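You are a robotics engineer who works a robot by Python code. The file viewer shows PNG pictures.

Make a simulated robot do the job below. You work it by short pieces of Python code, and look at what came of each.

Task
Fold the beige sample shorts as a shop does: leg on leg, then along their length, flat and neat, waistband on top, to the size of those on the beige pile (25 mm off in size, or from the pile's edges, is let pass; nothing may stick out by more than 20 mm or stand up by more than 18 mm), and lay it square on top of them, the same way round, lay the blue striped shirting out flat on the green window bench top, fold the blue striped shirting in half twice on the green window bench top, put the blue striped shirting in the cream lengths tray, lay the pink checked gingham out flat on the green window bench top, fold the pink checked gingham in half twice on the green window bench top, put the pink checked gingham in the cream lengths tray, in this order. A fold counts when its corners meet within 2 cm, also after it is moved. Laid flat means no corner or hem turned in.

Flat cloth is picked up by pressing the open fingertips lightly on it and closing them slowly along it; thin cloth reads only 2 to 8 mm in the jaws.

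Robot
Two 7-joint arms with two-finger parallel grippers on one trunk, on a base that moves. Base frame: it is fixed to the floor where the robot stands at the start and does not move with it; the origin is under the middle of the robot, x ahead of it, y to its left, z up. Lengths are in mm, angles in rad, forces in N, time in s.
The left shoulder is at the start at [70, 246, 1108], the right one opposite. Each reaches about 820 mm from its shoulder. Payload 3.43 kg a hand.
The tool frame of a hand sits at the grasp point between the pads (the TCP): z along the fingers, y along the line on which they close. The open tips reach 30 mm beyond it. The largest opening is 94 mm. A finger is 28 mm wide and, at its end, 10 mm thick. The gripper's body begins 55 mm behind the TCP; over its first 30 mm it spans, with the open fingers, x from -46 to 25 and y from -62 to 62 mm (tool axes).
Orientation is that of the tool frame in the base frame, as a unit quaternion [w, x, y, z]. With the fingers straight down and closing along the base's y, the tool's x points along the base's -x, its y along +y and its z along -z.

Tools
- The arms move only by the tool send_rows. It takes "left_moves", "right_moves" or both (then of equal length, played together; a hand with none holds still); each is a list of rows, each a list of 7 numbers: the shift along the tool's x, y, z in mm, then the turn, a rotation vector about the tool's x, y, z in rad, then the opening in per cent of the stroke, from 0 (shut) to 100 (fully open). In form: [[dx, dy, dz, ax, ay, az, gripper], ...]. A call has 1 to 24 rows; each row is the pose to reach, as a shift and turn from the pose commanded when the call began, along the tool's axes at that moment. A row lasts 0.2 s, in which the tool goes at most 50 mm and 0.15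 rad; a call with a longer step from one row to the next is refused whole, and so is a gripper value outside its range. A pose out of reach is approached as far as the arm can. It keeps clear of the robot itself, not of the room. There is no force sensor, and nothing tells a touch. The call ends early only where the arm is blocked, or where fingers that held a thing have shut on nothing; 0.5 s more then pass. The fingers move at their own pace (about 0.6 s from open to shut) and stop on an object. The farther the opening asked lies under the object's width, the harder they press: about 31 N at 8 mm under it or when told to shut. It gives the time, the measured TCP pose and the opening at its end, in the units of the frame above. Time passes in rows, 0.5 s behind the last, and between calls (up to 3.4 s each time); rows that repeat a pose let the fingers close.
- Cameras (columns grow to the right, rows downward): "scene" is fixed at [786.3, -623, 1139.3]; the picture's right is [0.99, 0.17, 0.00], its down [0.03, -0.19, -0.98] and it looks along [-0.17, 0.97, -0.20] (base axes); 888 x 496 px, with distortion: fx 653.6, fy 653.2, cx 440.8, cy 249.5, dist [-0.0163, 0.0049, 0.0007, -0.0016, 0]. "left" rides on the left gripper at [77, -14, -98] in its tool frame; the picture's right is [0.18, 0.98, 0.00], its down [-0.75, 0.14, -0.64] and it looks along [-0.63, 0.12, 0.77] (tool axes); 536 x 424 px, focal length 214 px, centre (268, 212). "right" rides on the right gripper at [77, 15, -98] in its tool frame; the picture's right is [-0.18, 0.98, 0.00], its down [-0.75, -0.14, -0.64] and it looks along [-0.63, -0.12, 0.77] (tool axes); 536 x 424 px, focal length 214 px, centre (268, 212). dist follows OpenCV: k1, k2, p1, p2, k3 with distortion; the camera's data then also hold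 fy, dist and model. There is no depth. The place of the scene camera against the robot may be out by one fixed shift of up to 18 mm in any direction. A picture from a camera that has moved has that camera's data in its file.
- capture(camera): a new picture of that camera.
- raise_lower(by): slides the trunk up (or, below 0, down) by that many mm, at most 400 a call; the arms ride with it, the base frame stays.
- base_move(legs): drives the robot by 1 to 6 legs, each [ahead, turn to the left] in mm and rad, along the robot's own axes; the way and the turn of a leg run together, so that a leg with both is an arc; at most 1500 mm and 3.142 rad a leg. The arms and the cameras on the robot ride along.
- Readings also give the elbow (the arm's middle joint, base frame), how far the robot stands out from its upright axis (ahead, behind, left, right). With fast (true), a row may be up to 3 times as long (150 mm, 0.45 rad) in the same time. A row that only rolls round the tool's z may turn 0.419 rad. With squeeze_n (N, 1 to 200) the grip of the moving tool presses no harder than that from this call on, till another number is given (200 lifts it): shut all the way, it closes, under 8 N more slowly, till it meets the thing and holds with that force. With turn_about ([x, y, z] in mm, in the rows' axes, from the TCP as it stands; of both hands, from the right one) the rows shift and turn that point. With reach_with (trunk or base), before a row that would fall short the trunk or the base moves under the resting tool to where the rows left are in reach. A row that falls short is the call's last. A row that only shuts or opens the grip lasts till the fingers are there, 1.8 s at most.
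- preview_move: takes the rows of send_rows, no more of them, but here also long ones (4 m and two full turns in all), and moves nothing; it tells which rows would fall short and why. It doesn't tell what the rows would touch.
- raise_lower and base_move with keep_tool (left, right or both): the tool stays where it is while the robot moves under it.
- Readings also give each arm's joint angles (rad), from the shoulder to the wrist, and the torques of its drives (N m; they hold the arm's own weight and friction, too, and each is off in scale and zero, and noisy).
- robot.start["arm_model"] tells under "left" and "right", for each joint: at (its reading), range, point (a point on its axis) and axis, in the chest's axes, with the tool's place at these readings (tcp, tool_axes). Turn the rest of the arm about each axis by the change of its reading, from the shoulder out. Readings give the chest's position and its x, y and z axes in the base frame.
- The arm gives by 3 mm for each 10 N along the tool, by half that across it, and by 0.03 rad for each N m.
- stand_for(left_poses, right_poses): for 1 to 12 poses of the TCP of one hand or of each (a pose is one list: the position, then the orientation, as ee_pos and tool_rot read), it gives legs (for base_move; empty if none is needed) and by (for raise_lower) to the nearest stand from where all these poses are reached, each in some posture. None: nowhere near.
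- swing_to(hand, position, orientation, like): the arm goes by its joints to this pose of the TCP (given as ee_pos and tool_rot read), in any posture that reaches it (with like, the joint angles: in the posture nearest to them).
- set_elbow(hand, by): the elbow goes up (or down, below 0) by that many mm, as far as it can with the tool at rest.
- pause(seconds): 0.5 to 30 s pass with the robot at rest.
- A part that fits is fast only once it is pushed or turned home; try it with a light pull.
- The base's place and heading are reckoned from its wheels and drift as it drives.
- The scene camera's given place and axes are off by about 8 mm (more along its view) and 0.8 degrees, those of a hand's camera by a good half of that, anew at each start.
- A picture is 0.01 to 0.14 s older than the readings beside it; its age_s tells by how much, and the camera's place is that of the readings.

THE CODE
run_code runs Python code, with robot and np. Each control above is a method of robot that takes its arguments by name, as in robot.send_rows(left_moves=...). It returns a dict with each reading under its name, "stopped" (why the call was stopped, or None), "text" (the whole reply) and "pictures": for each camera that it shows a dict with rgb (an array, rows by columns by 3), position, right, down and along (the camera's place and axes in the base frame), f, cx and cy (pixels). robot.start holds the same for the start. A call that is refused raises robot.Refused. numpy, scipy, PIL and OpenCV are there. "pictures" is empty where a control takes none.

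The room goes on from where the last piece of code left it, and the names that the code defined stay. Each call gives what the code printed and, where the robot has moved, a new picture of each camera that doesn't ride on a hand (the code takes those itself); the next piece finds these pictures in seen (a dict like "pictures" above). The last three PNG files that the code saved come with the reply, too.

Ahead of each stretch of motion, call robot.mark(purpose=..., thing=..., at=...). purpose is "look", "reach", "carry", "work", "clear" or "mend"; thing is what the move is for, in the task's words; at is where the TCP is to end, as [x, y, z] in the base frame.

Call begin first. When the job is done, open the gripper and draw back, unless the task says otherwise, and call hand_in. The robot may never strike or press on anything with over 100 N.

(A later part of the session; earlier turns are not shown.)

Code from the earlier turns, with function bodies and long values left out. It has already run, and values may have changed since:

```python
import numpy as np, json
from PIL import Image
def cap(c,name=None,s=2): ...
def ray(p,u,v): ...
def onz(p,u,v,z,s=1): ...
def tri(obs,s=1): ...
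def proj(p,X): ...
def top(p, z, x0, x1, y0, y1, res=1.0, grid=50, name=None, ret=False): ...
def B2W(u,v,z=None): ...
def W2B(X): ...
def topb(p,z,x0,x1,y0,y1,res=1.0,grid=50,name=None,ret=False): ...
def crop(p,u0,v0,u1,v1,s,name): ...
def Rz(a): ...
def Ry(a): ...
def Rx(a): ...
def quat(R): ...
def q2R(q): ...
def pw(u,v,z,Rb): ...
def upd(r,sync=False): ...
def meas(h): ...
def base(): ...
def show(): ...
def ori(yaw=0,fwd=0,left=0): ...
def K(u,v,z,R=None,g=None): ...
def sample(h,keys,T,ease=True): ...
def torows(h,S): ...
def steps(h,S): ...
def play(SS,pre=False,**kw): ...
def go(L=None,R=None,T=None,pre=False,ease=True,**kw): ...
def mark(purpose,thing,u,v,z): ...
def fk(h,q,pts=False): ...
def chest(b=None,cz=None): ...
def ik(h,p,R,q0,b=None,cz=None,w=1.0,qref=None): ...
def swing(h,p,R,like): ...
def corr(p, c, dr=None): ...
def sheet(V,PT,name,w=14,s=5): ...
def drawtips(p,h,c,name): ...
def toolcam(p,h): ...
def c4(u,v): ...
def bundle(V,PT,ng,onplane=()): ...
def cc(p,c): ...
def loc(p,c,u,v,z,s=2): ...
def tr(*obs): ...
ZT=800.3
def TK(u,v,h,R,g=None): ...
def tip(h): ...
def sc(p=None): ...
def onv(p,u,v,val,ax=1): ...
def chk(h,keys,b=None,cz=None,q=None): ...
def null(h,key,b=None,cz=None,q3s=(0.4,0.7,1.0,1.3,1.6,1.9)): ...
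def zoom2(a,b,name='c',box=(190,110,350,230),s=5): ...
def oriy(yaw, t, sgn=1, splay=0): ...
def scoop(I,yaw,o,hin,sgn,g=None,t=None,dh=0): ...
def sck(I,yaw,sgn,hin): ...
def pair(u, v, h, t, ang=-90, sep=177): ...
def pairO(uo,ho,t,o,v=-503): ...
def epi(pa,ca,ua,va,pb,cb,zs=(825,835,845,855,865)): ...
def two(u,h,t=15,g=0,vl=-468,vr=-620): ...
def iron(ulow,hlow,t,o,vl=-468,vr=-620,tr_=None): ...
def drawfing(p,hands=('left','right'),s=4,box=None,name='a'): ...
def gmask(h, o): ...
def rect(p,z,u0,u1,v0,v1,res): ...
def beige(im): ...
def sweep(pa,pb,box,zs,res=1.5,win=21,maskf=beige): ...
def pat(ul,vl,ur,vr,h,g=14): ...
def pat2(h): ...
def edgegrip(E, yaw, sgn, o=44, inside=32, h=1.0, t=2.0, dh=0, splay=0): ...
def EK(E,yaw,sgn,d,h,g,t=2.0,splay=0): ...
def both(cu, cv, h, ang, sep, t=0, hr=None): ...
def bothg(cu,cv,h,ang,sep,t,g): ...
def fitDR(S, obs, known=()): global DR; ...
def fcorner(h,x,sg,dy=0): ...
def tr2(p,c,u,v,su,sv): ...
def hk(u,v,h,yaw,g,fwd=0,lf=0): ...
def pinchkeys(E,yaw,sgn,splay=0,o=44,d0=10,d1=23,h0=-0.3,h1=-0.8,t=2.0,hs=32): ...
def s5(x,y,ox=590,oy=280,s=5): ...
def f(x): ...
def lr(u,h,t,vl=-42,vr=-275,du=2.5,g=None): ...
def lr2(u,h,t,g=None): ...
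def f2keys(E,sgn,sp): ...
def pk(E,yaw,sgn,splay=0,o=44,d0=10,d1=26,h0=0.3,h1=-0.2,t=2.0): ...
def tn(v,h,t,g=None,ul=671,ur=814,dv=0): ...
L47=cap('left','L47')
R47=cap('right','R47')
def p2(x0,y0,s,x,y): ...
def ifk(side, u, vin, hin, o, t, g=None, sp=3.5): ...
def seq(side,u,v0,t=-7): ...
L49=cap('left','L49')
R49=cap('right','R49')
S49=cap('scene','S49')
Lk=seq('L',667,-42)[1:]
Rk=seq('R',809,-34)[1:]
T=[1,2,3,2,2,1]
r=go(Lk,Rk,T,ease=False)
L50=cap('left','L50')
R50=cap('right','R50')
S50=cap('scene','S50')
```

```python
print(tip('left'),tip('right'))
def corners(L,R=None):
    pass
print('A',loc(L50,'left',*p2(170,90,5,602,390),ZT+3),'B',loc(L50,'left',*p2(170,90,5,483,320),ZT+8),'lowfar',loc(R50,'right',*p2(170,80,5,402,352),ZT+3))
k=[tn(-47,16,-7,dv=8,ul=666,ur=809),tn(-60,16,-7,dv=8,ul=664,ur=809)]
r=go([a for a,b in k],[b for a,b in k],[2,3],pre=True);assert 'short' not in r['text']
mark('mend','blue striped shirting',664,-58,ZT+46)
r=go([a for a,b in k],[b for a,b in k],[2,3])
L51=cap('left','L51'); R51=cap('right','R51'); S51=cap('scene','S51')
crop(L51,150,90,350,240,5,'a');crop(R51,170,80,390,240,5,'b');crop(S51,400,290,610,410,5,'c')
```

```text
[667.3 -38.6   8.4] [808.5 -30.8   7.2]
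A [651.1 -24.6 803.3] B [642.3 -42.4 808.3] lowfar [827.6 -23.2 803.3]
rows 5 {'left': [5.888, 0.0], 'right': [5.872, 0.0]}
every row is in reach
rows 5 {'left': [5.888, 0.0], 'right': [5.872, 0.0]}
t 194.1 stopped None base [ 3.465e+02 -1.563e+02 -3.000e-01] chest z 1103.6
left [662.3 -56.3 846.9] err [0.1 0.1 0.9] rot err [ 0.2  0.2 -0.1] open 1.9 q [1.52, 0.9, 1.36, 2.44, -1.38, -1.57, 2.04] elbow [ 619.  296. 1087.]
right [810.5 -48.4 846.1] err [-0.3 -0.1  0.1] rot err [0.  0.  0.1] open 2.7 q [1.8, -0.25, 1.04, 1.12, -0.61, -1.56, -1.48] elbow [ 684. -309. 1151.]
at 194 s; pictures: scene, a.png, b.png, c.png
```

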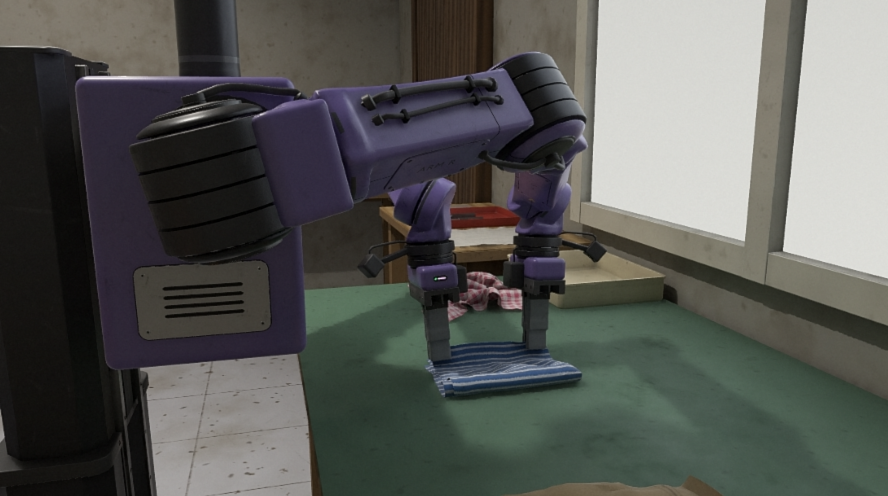

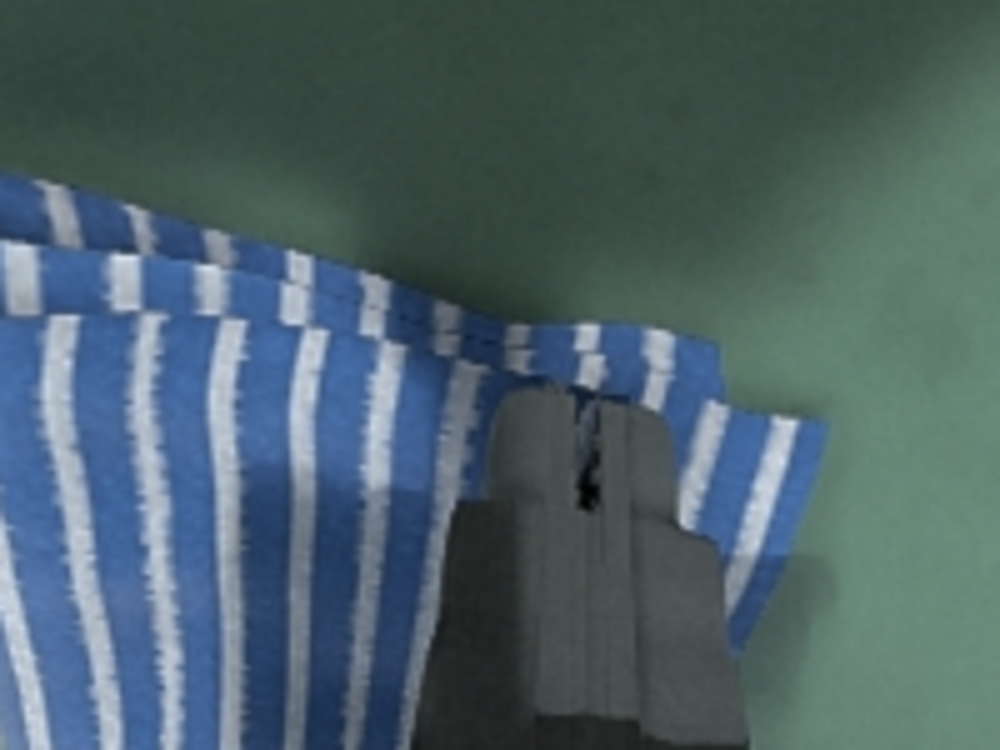

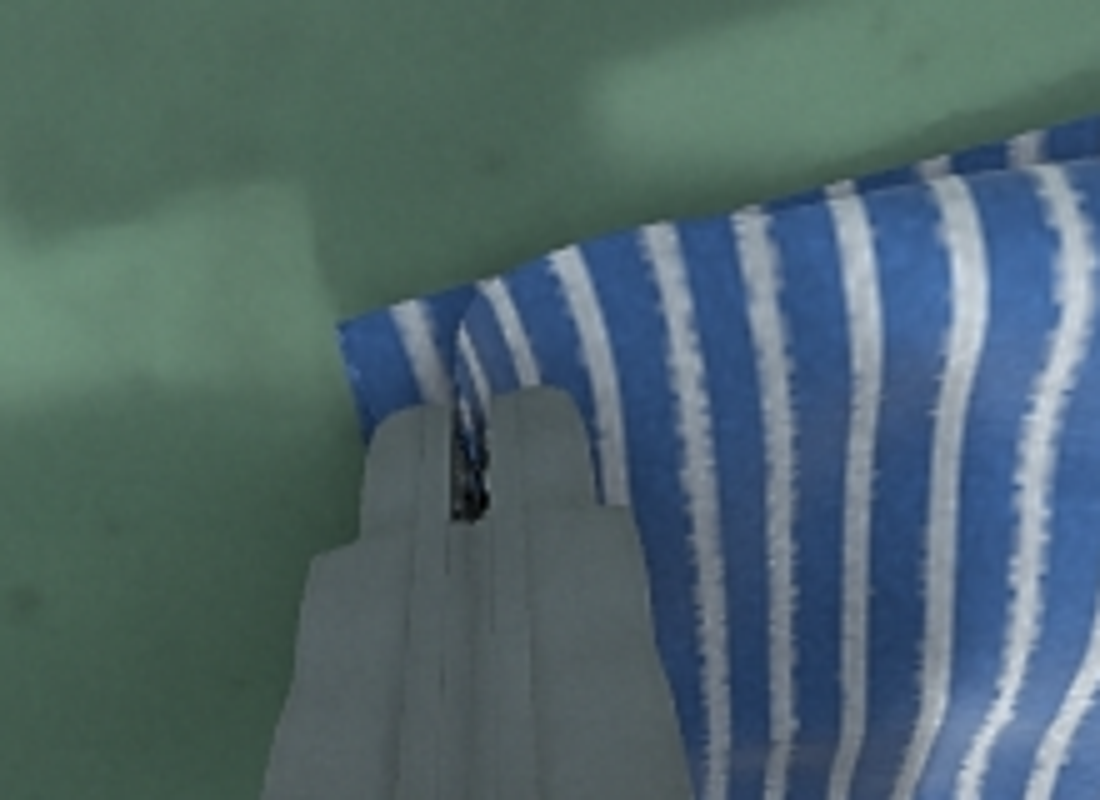

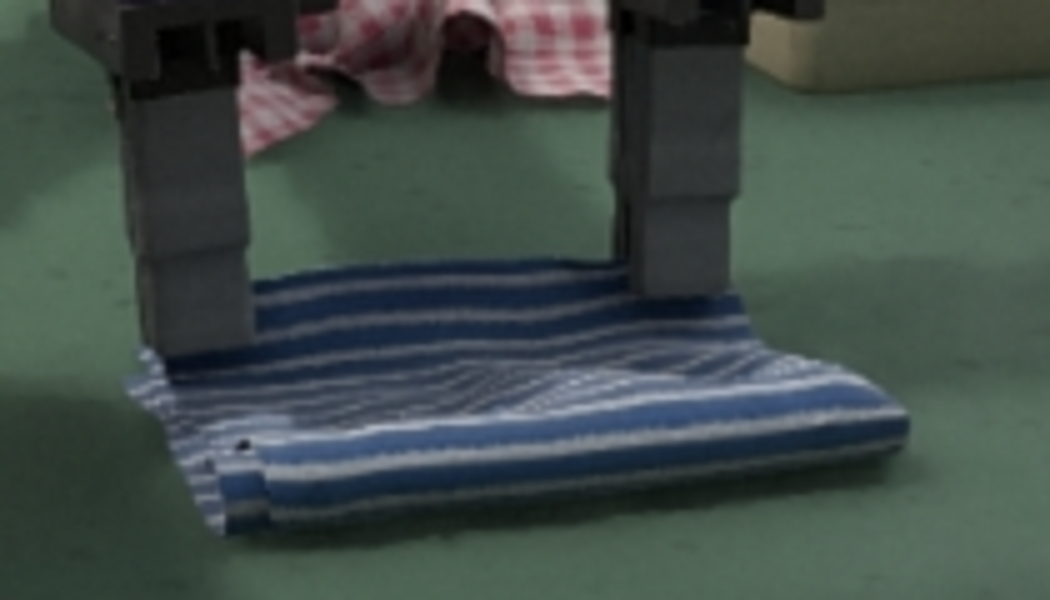

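```python
print('A',loc(L51,'left',*p2(150,90,5,828,422),ZT+3),'B',loc(L51,'left',*p2(150,90,5,718,343),ZT+8),'lowfar',loc(R51,'right',*p2(170,80,5,337,325),ZT+3))
def side(ps,cam,z,u0,u1,v0,v1,res,grid,name):
    ims=[]
    for p in ps:
        topb(cc(p,cam),z,u0,u1,v0,v1,res,grid,'tmp');ims.append(Image.open('tmp.png').copy())
    im=Image.new('RGB',(ims[0].width,sum(i.height for i in ims)));y=0
    for i in ims: im.paste(i,(0,y));y+=i.height
    im.save(name+'.png')
side((L47,L49,L50,L51),'left',ZT+5,630,680,-180,0,0.16,10,'a')
side((R47,R49,R50,R51),'right',ZT+5,800,850,-180,0,0.16,10,'b')
Image.open('a.png').save('d.png')
```

```text
A [652.9 -25.7 803.3] B [642.  -45.1 808.3] lowfar [828.8 -37.3 803.3]
at 194 s; pictures: tmp.png, b.png, d.png
```

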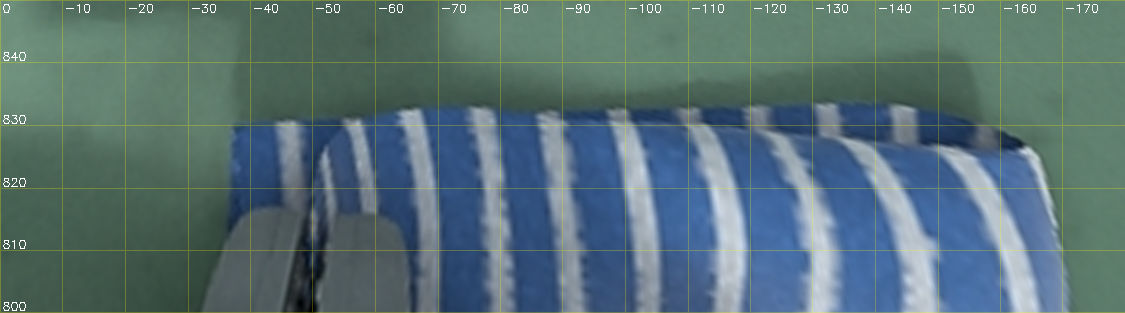

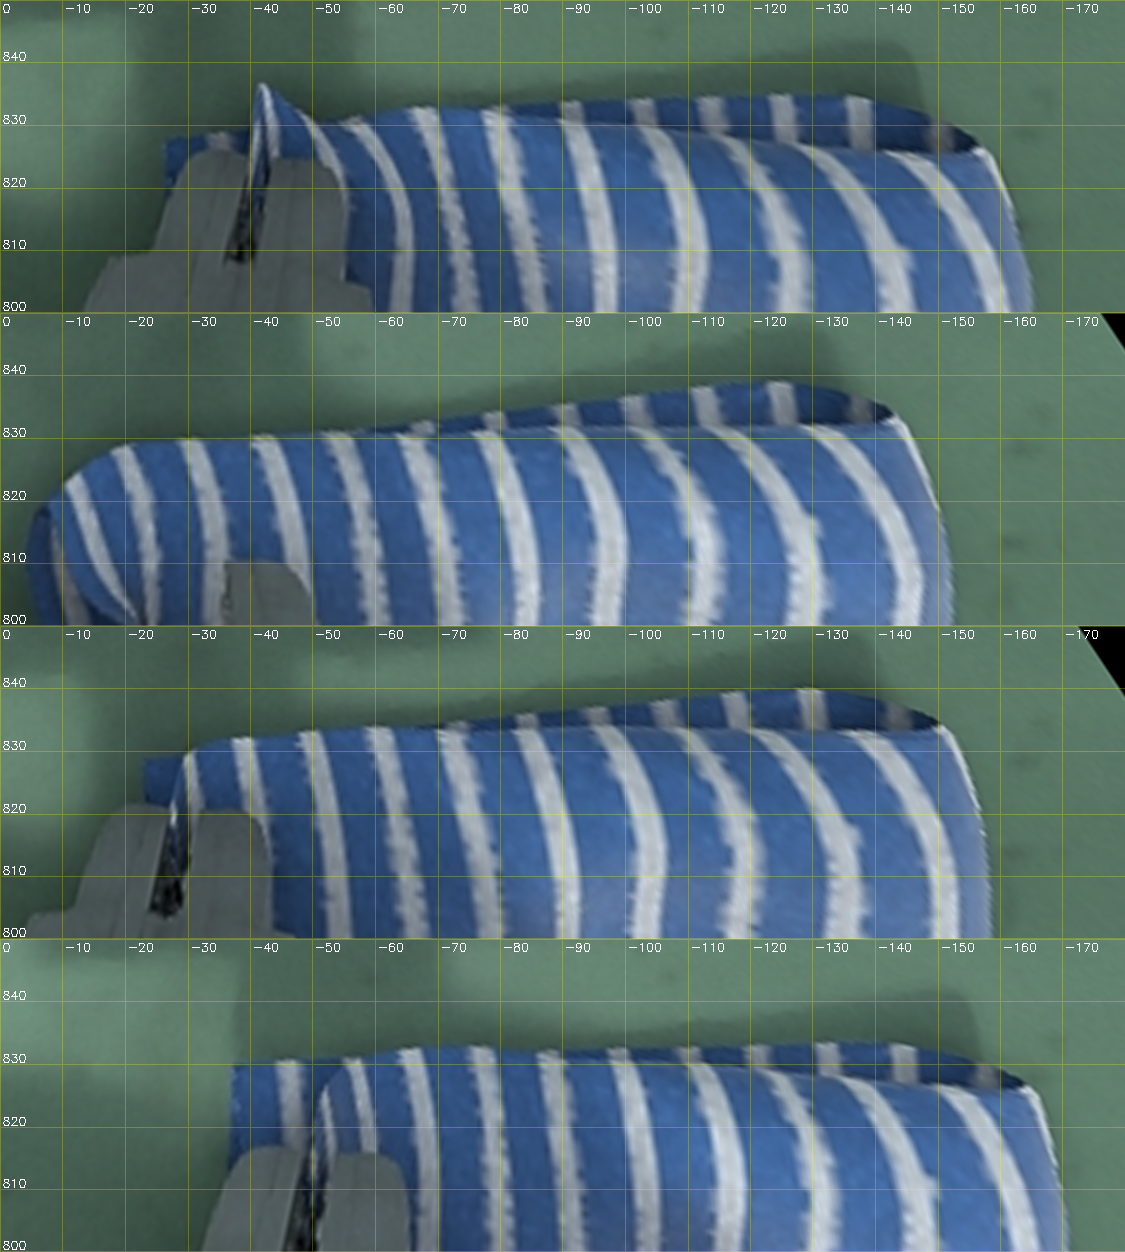

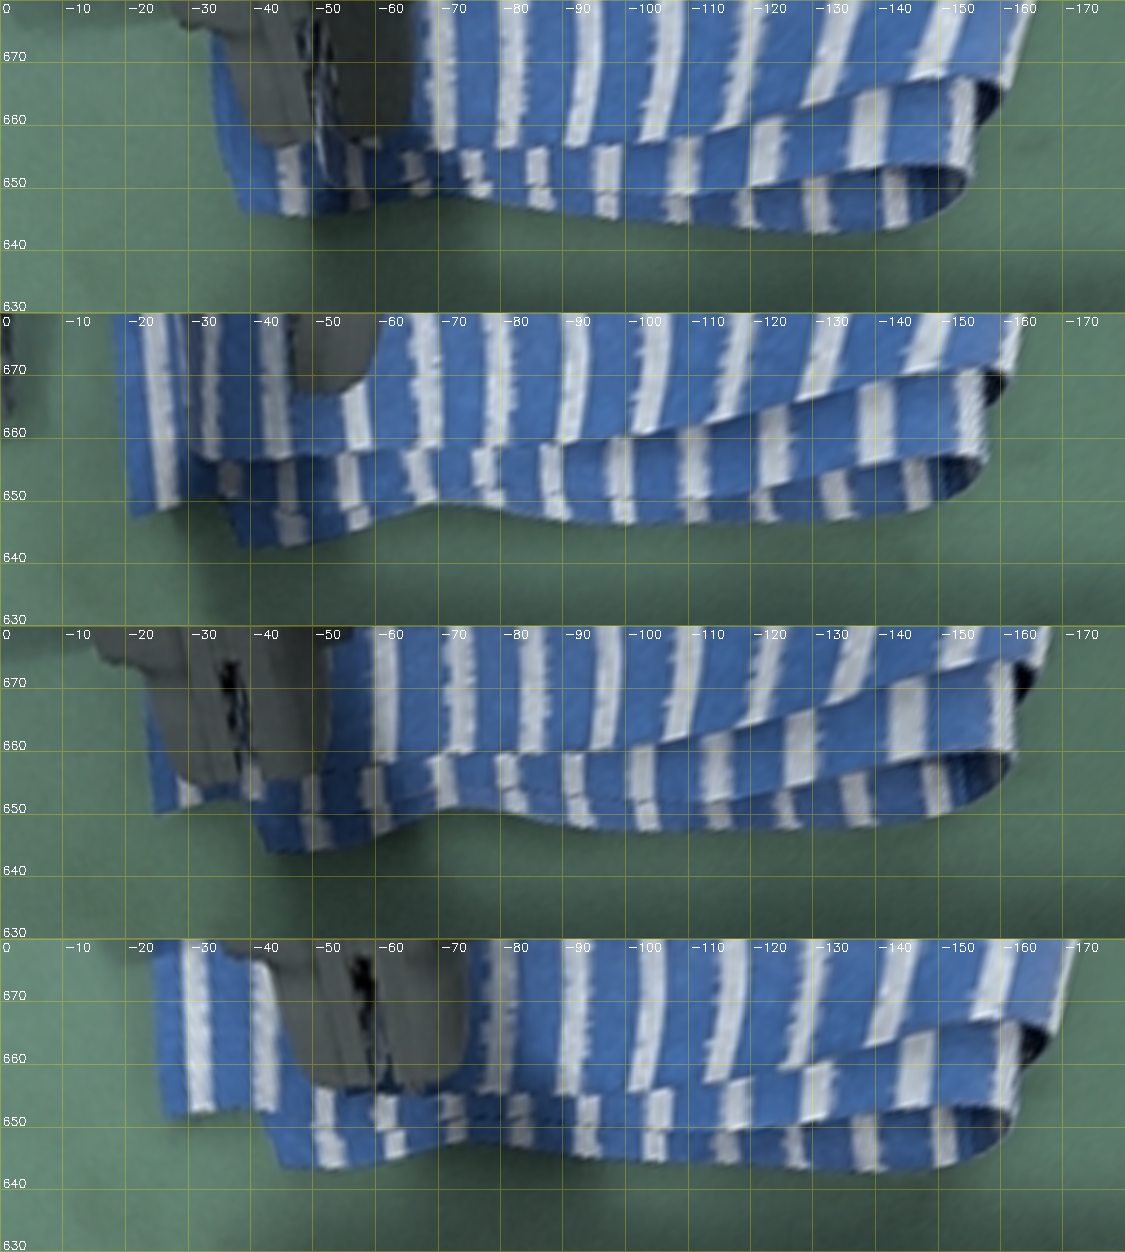

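```python
show()
Lk=[ifk('L',665,-66,17,26,-6,sp=2.5),ifk('L',668,-68,14,50,-5,sp=2),ifk('L',668,-68,3.0,50,-5,sp=2)]
r=go(Lk,None,[2,2,3],pre=True);print(r['text'][:300])
```

```text
t 194.1 stopped None base [ 3.465e+02 -1.563e+02 -3.000e-01] chest z 1103.6
left [662.3 -56.3 846.9] err [0.1 0.1 0.9] rot err [ 0.2  0.2 -0.1] open 1.9 q [1.52, 0.9, 1.36, 2.44, -1.38, -1.57, 2.04] elbow [ 619.  296. 1087.]
right [810.5 -48.4 846.1] err [-0.3 -0.1  0.1] rot err [0.  0.  0.1] open 2.7 q [1.8, -0.25, 1.04, 1.12, -0.61, -1.56, -1.48] elbow [ 684. -309. 1151.]
rows 7 {'left': [6.137, 0.013]}
every row is in reach
every row is in reach
at 194 s; pictures: scene
```

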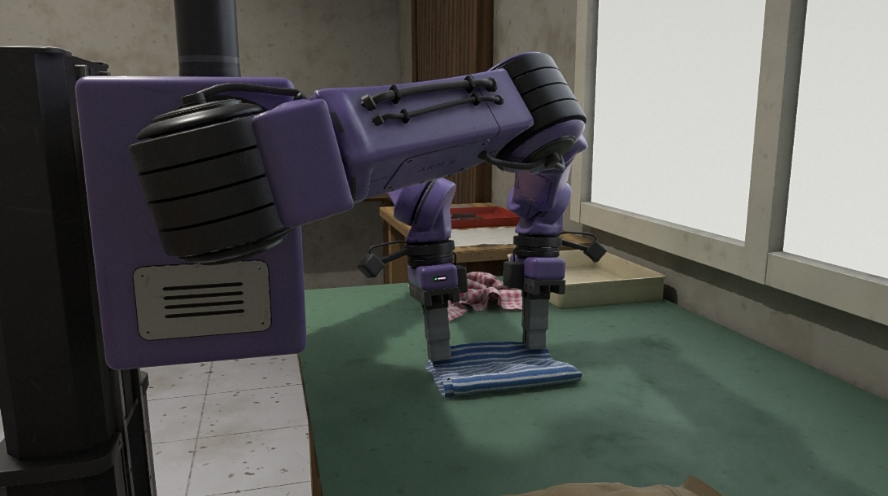

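```python
Lk=[ifk('L',665,-66,17,26,-6,sp=2),ifk('L',668,-68,14,50,-5,sp=0),ifk('L',668,-68,3.2,50,-5,sp=0)]
Rk=[TK(809,-52,17,oriy(0,-7,-1,-5.5)),TK(809,-52,17,oriy(0,-7,-1,-7.5)),TK(809,-52,17,oriy(0,-7,-1,-7.5))]
r=go(Lk,Rk,[2,2,3],pre=True);print(r['text'][:300]);assert 'short' not in r['text']
mark('mend','blue striped shirting',668,-41,ZT+31)
r=go(Lk,Rk,[2,2,3])
print(tip('left'))
L52=cap('left','L52'); S52=cap('scene','S52')
crop(L52,150,90,390,250,5,'a');crop(S52,400,290,610,410,5,'c')
```

```text
rows 7 {'left': [6.287, 0.024], 'right': [0.707, 0.022]}
every row is in reach
every row is in reach
rows 7 {'left': [6.287, 0.024], 'right': [0.707, 0.022]}
t 195.8 stopped None base [ 3.465e+02 -1.563e+02 -3.000e-01] chest z 1102.7
left [668.3 -40.6 833. ] err [ 0.3 -0.1  1.8] rot err [ 0.1 -0.2  0.3] open 50.2 q [1.49, 0.92, 1.35, 2.39, -1.34, -1.59, 1.96] elbow [ 613.  301. 1081.]
right [812.7 -48.5 846.8] err [-0.2 -0.2 -0. ] rot err [-0.1 -0.1  0. ] open 2.7 q [1.76, -0.26, 1.06, 1.04, -0.53, -1.64, -1.51] elbow [ 685. -305. 1141.]
[668.5 -43.1   2.8]
at 196 s; pictures: scene, S52.png, a.png, c.png
```

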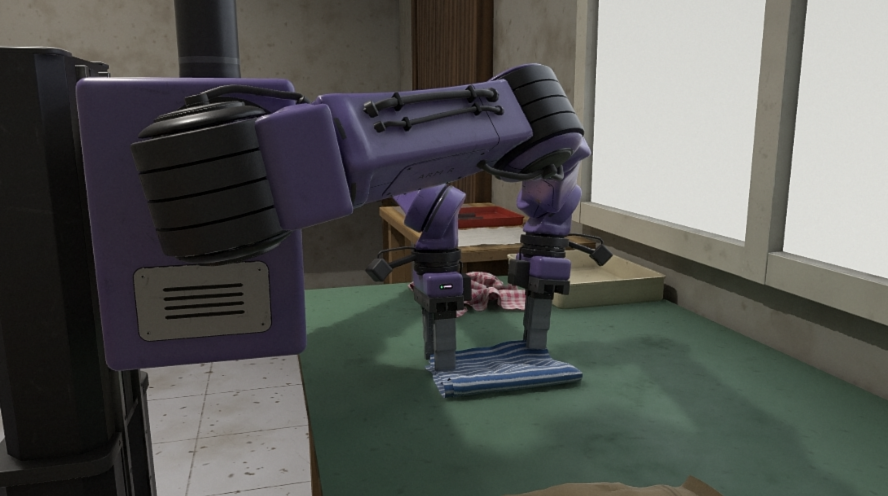

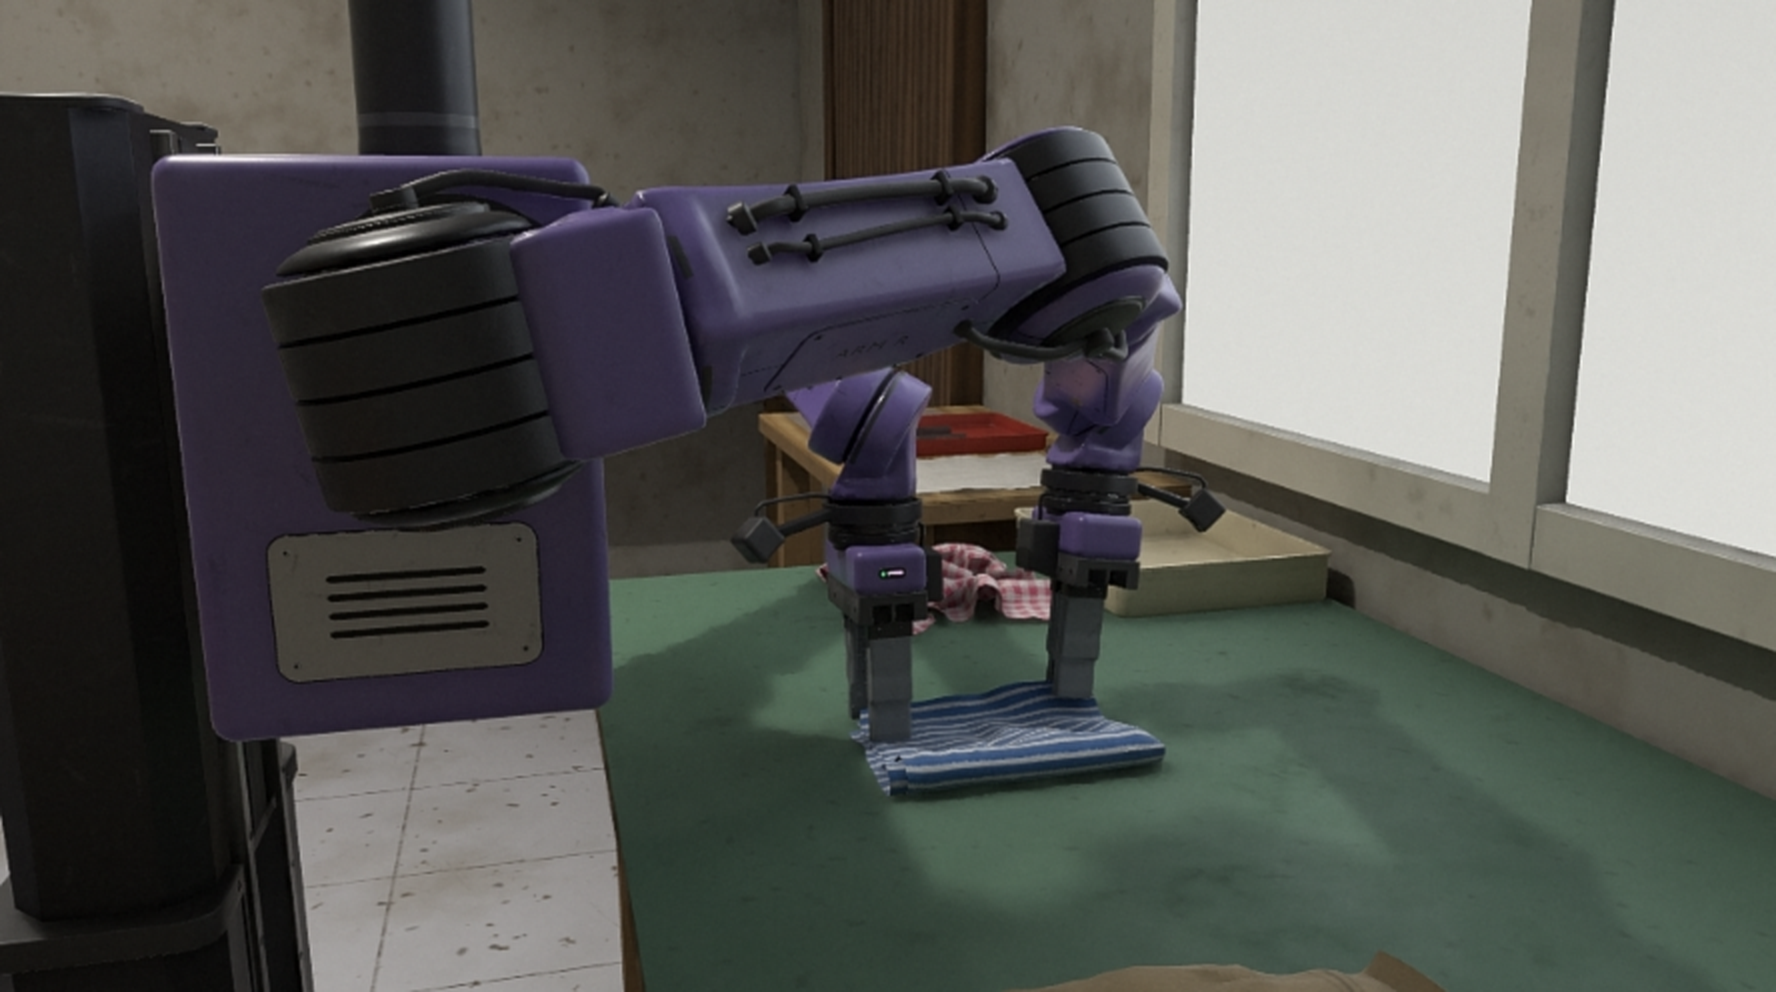

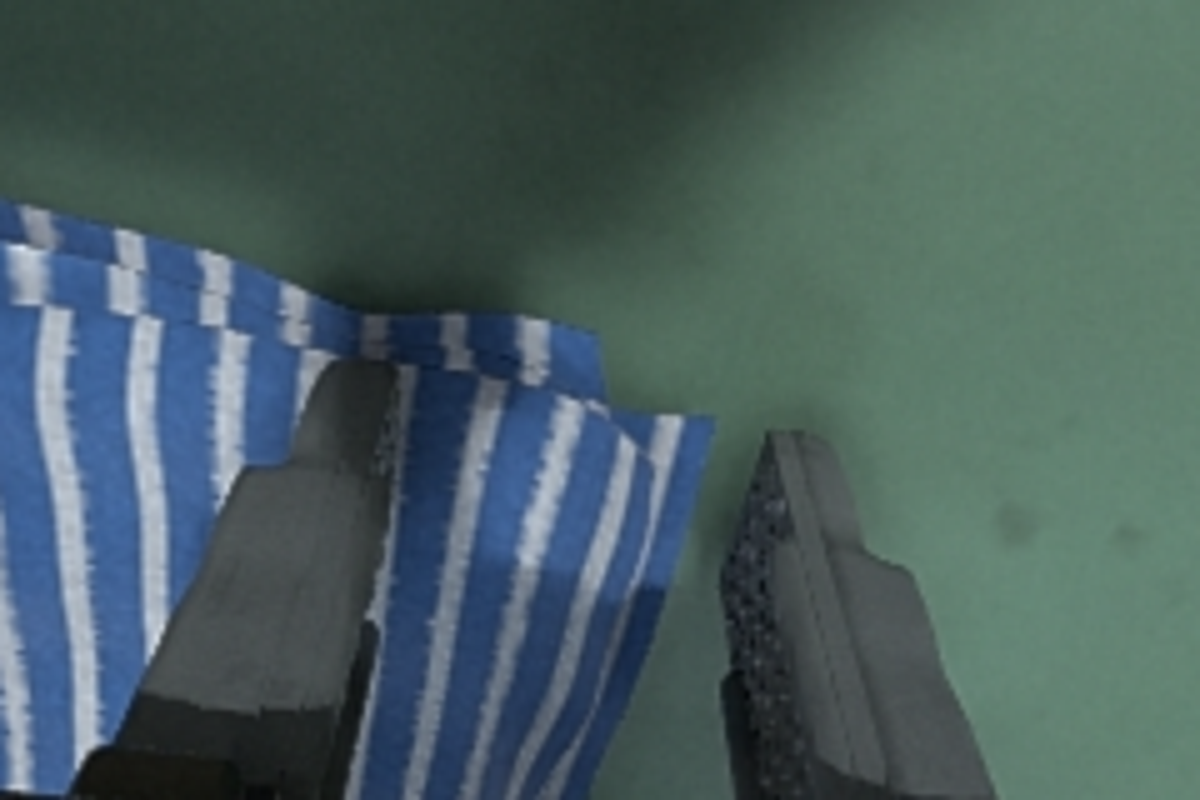

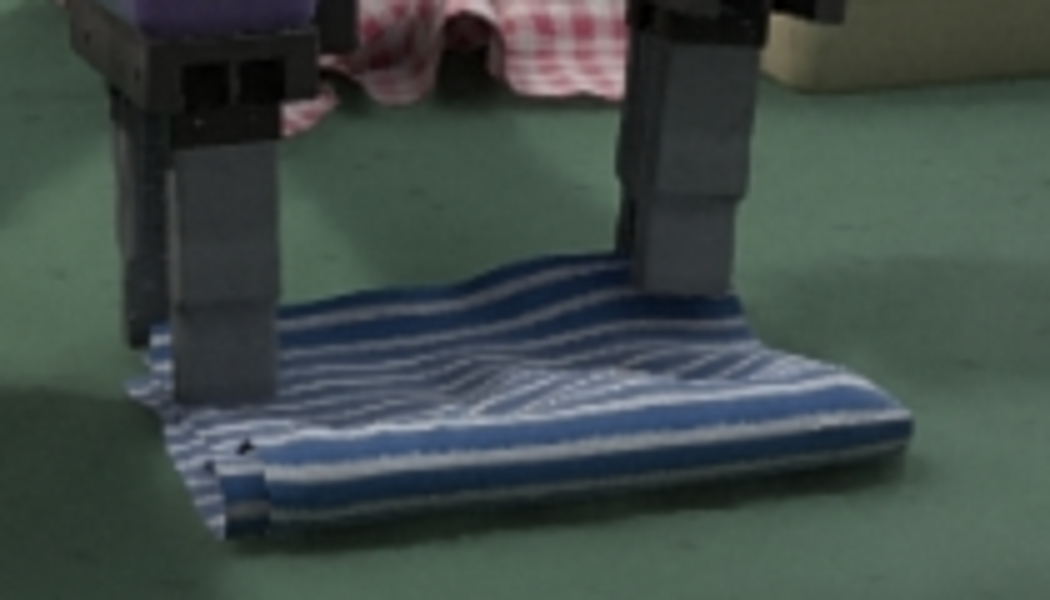

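```python
Lk=[ifk('L',668,-68,3.2,42,-6.2,sp=0),ifk('L',668,-68,3.2,32,-8.2,sp=0)]
mark('mend','blue striped shirting',668,-48,ZT+31)
r=go(Lk,None,[2,3],ease=False)
print(tip('left'))
L53=cap('left','L53'); S53=cap('scene','S53')
crop(S53,400,290,610,410,5,'c');crop(L53,150,90,390,250,5,'a');crop(L53,230,140,310,220,12,'b')
```

```text
rows 5 {'left': [1.703, 0.012]}
t 197.3 stopped None base [ 3.465e+02 -1.563e+02 -3.000e-01] chest z 1102.7
left [667.6 -44.2 833.3] err [-0.4  3.7  2.4] rot err [ 0.6 -0.1  0.2] open 32.9 q [1.48, 0.94, 1.36, 2.4, -1.36, -1.54, 1.93] elbow [ 609.  305. 1079.]
right [812.3 -47.6 846.7] err [-0.7  0.8 -0.1] rot err [ 0.  -0.1  0. ] open 2.7 q [1.76, -0.26, 1.06, 1.04, -0.53, -1.64, -1.51] elbow [ 685. -305. 1141.]
[667.6 -48.2   3.3]
at 197 s; pictures: scene, c.png, a.png, b.png
```

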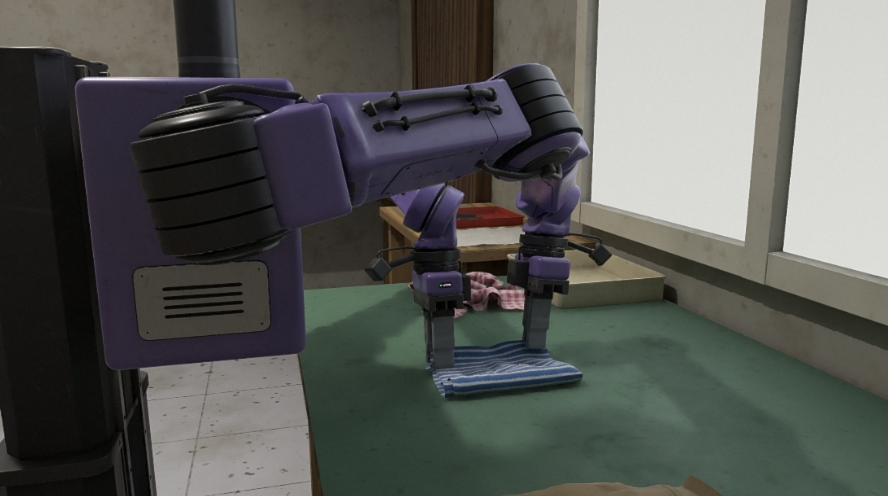

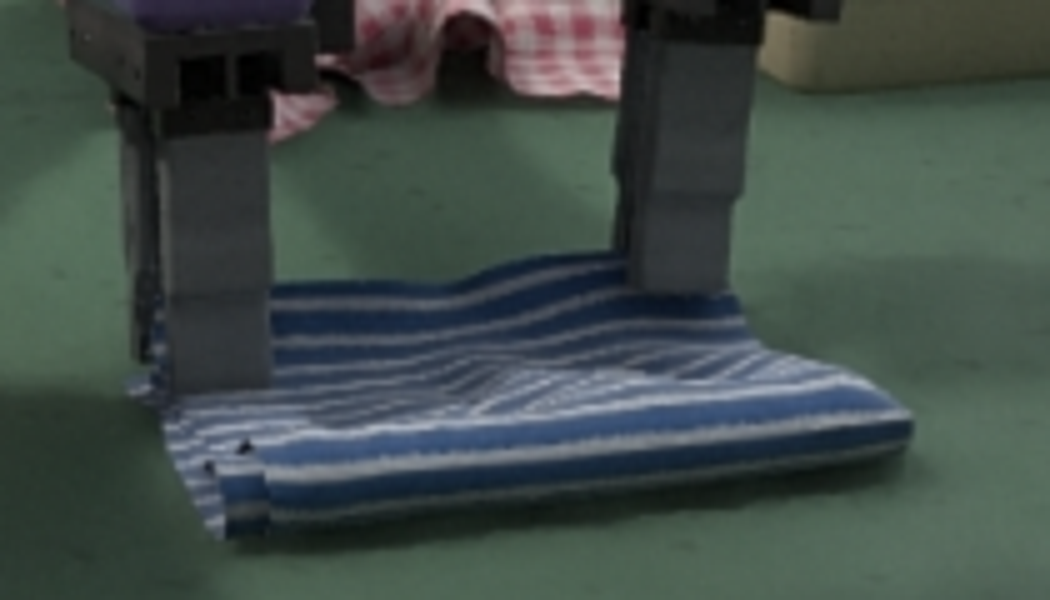

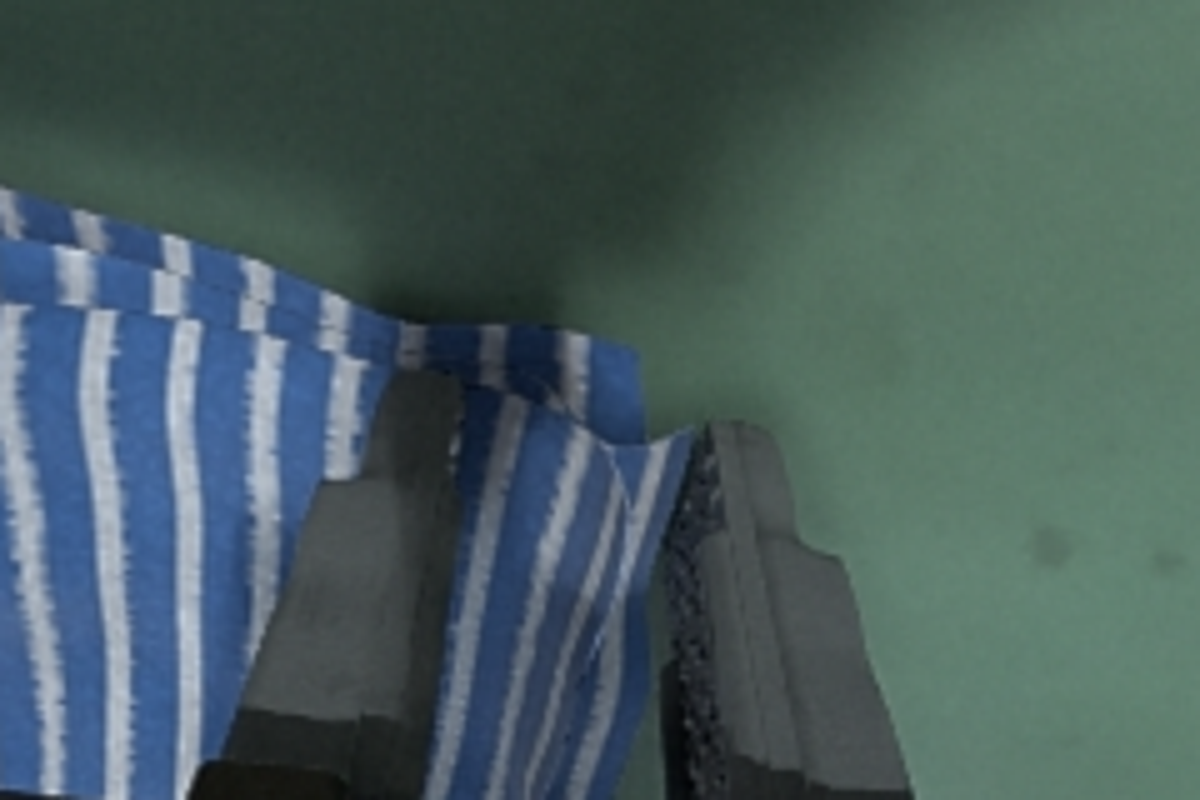

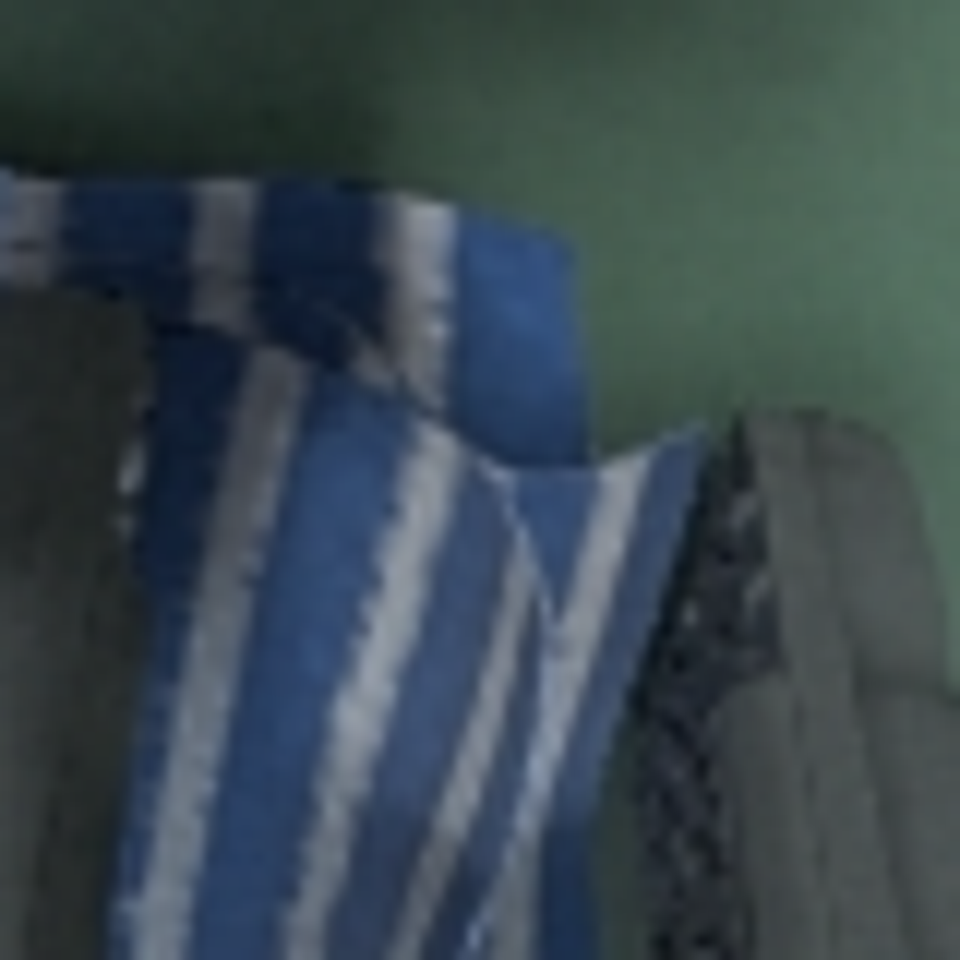

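```python
Lk=[ifk('L',668,-68,3.8,24,-11,sp=0)]
r=go(Lk,None,[3],ease=False)
print(tip('left'))
L54=cap('left','L54'); S54=cap('scene','S54')
crop(S54,410,330,480,390,12,'c');crop(L54,150,90,390,250,5,'a');crop(L54,230,140,310,220,12,'b')
```

```text
rows 3 {'left': [0.878, 0.016]}
t 198.4 stopped None base [ 3.465e+02 -1.563e+02 -3.000e-01] chest z 1102.7
left [667.6 -48.9 833.7] err [-0.4  1.6  2.4] rot err [ 0.2 -0.1  0.3] open 24.3 q [1.46, 0.97, 1.38, 2.4, -1.38, -1.47, 1.88] elbow [ 603.  310. 1076.]
right [812.3 -48.2 847. ] err [-0.6  0.1  0.2] rot err [ 0.  -0.1  0. ] open 2.7 q [1.76, -0.26, 1.06, 1.04, -0.53, -1.64, -1.51] elbow [ 685. -305. 1141.]
[667.7 -54.5   3.9]
at 198 s; pictures: scene, c.png, a.png, b.png
```

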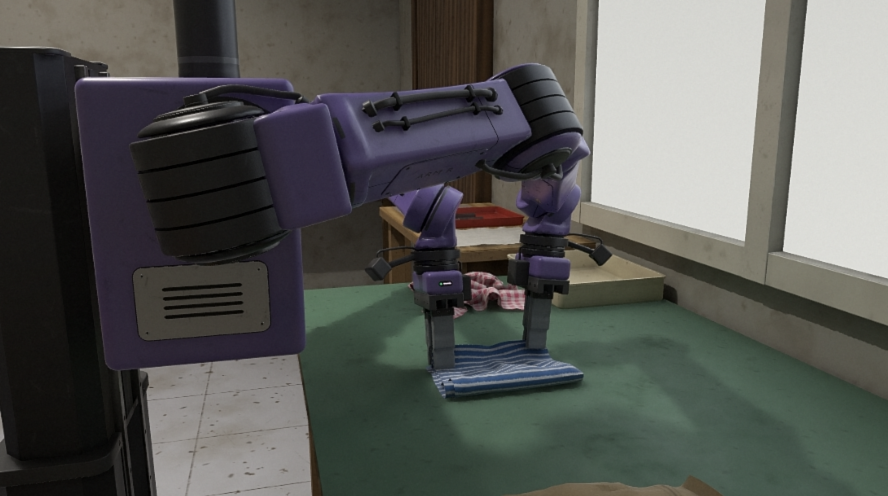

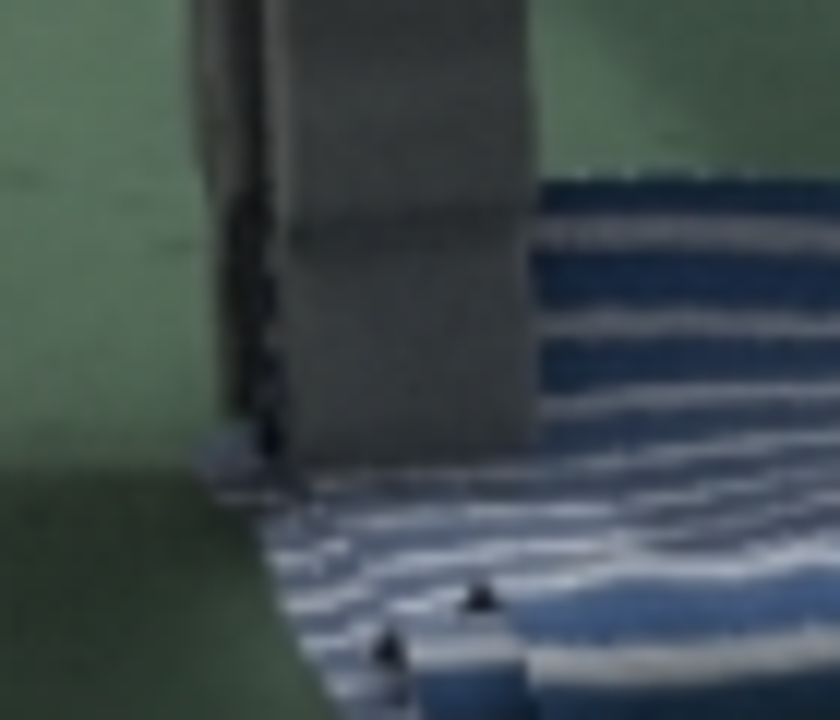

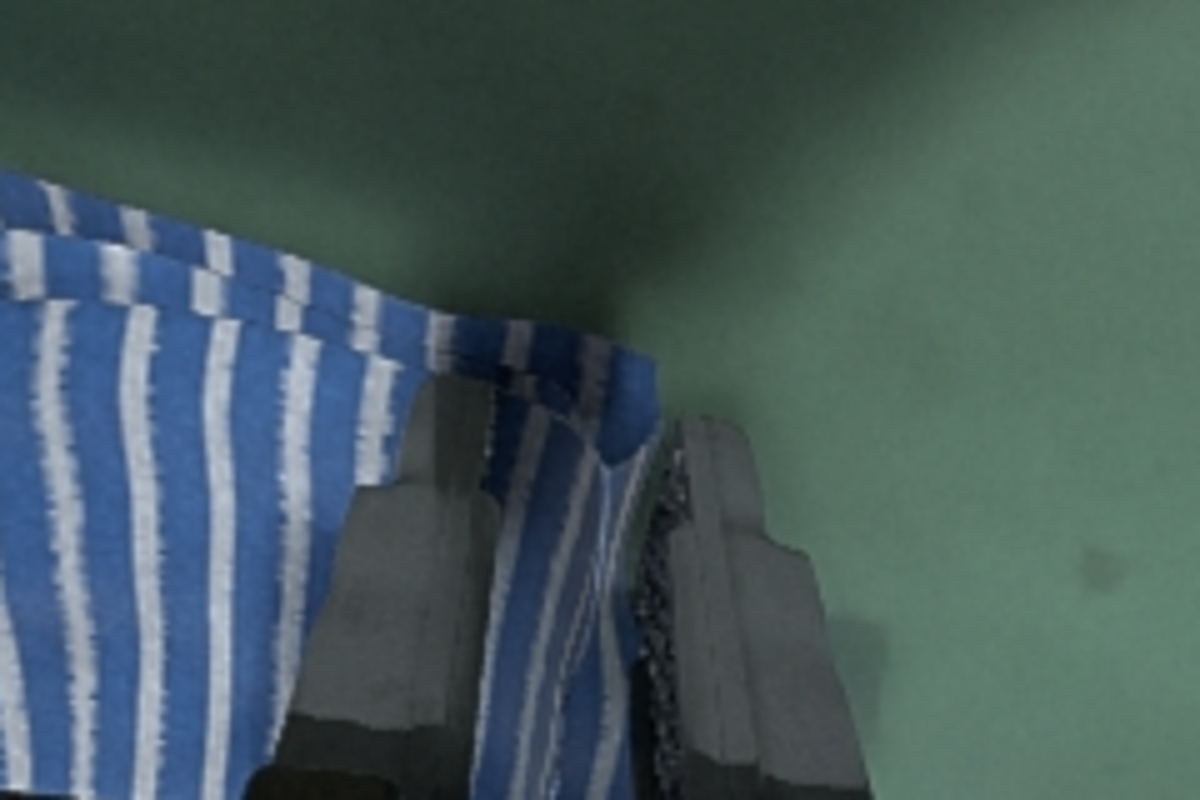

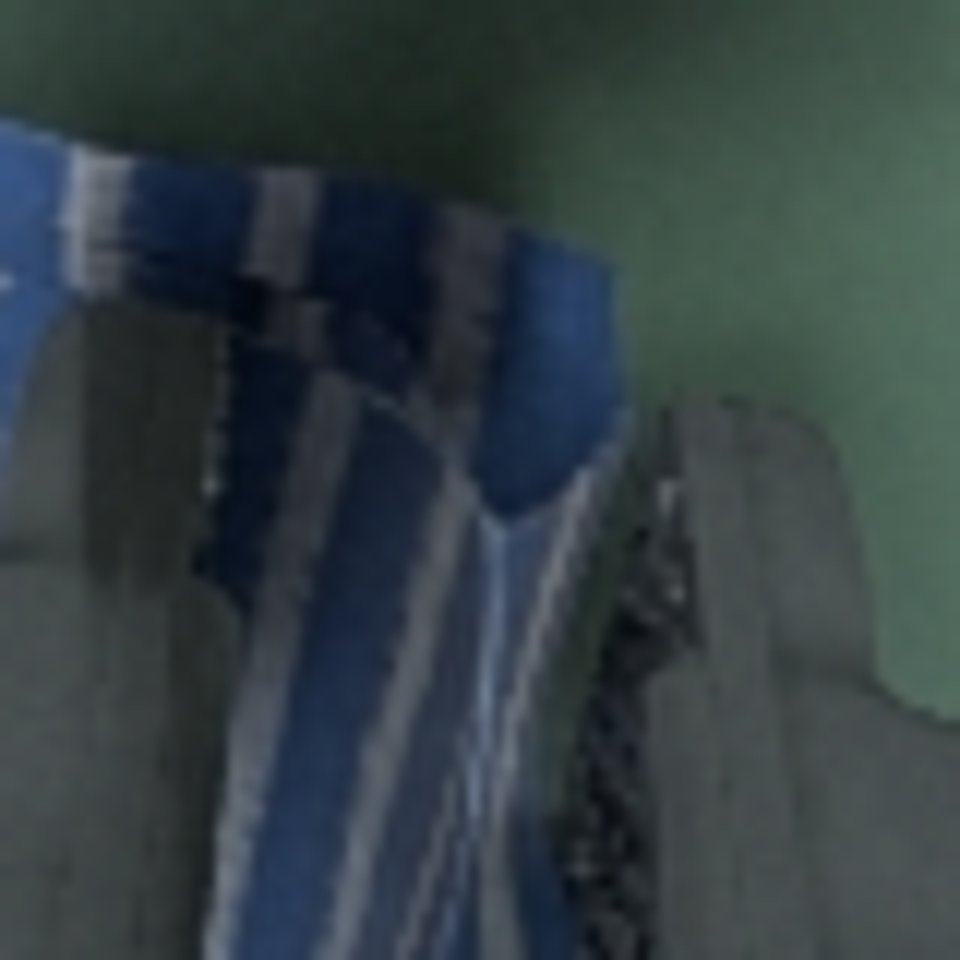

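```python
Lk=[ifk('L',668,-67,4.6,23,-1,sp=0),ifk('L',668,-66,5.2,12,0,sp=0),ifk('L',668,-65,6.2,4,0,g=3,sp=0),ifk('L',668,-65,8.5,3,0,g=0,sp=0)]
r=go(Lk,None,[2,2,2,1],ease=False,pre=True);assert 'short' not in r['text']
r=go(Lk,None,[2,2,2,1],ease=False)
print(tip('left'))
L55=cap('left','L55'); S55=cap('scene','S55')
crop(S55,400,290,610,410,5,'c');crop(L55,150,90,390,250,5,'a');crop(L55,230,140,310,220,12,'b')
```

```text
rows 7 {'left': [2.824, 0.087]}
every row is in reach
rows 7 {'left': [2.824, 0.087]}
t 200.1 stopped None base [ 3.465e+02 -1.563e+02 -3.000e-01] chest z 1103.3
left [668.4 -63.  838.9] err [0.4 0.5 0.1] rot err [-0.4 -0.   0.3] open 5.7 q [1.54, 0.76, 1.34, 2.33, -1.25, -1.68, 2.1] elbow [ 645.  267. 1091.]
right [812.8 -48.7 846.7] err [-0.1 -0.3 -0.1] rot err [0. 0. 0.] open 2.7 q [1.76, -0.26, 1.05, 1.03, -0.53, -1.64, -1.51] elbow [ 685. -305. 1141.]
[668.4 -63.2   8.6]
at 201 s; pictures: scene, c.png, a.png, b.png
```

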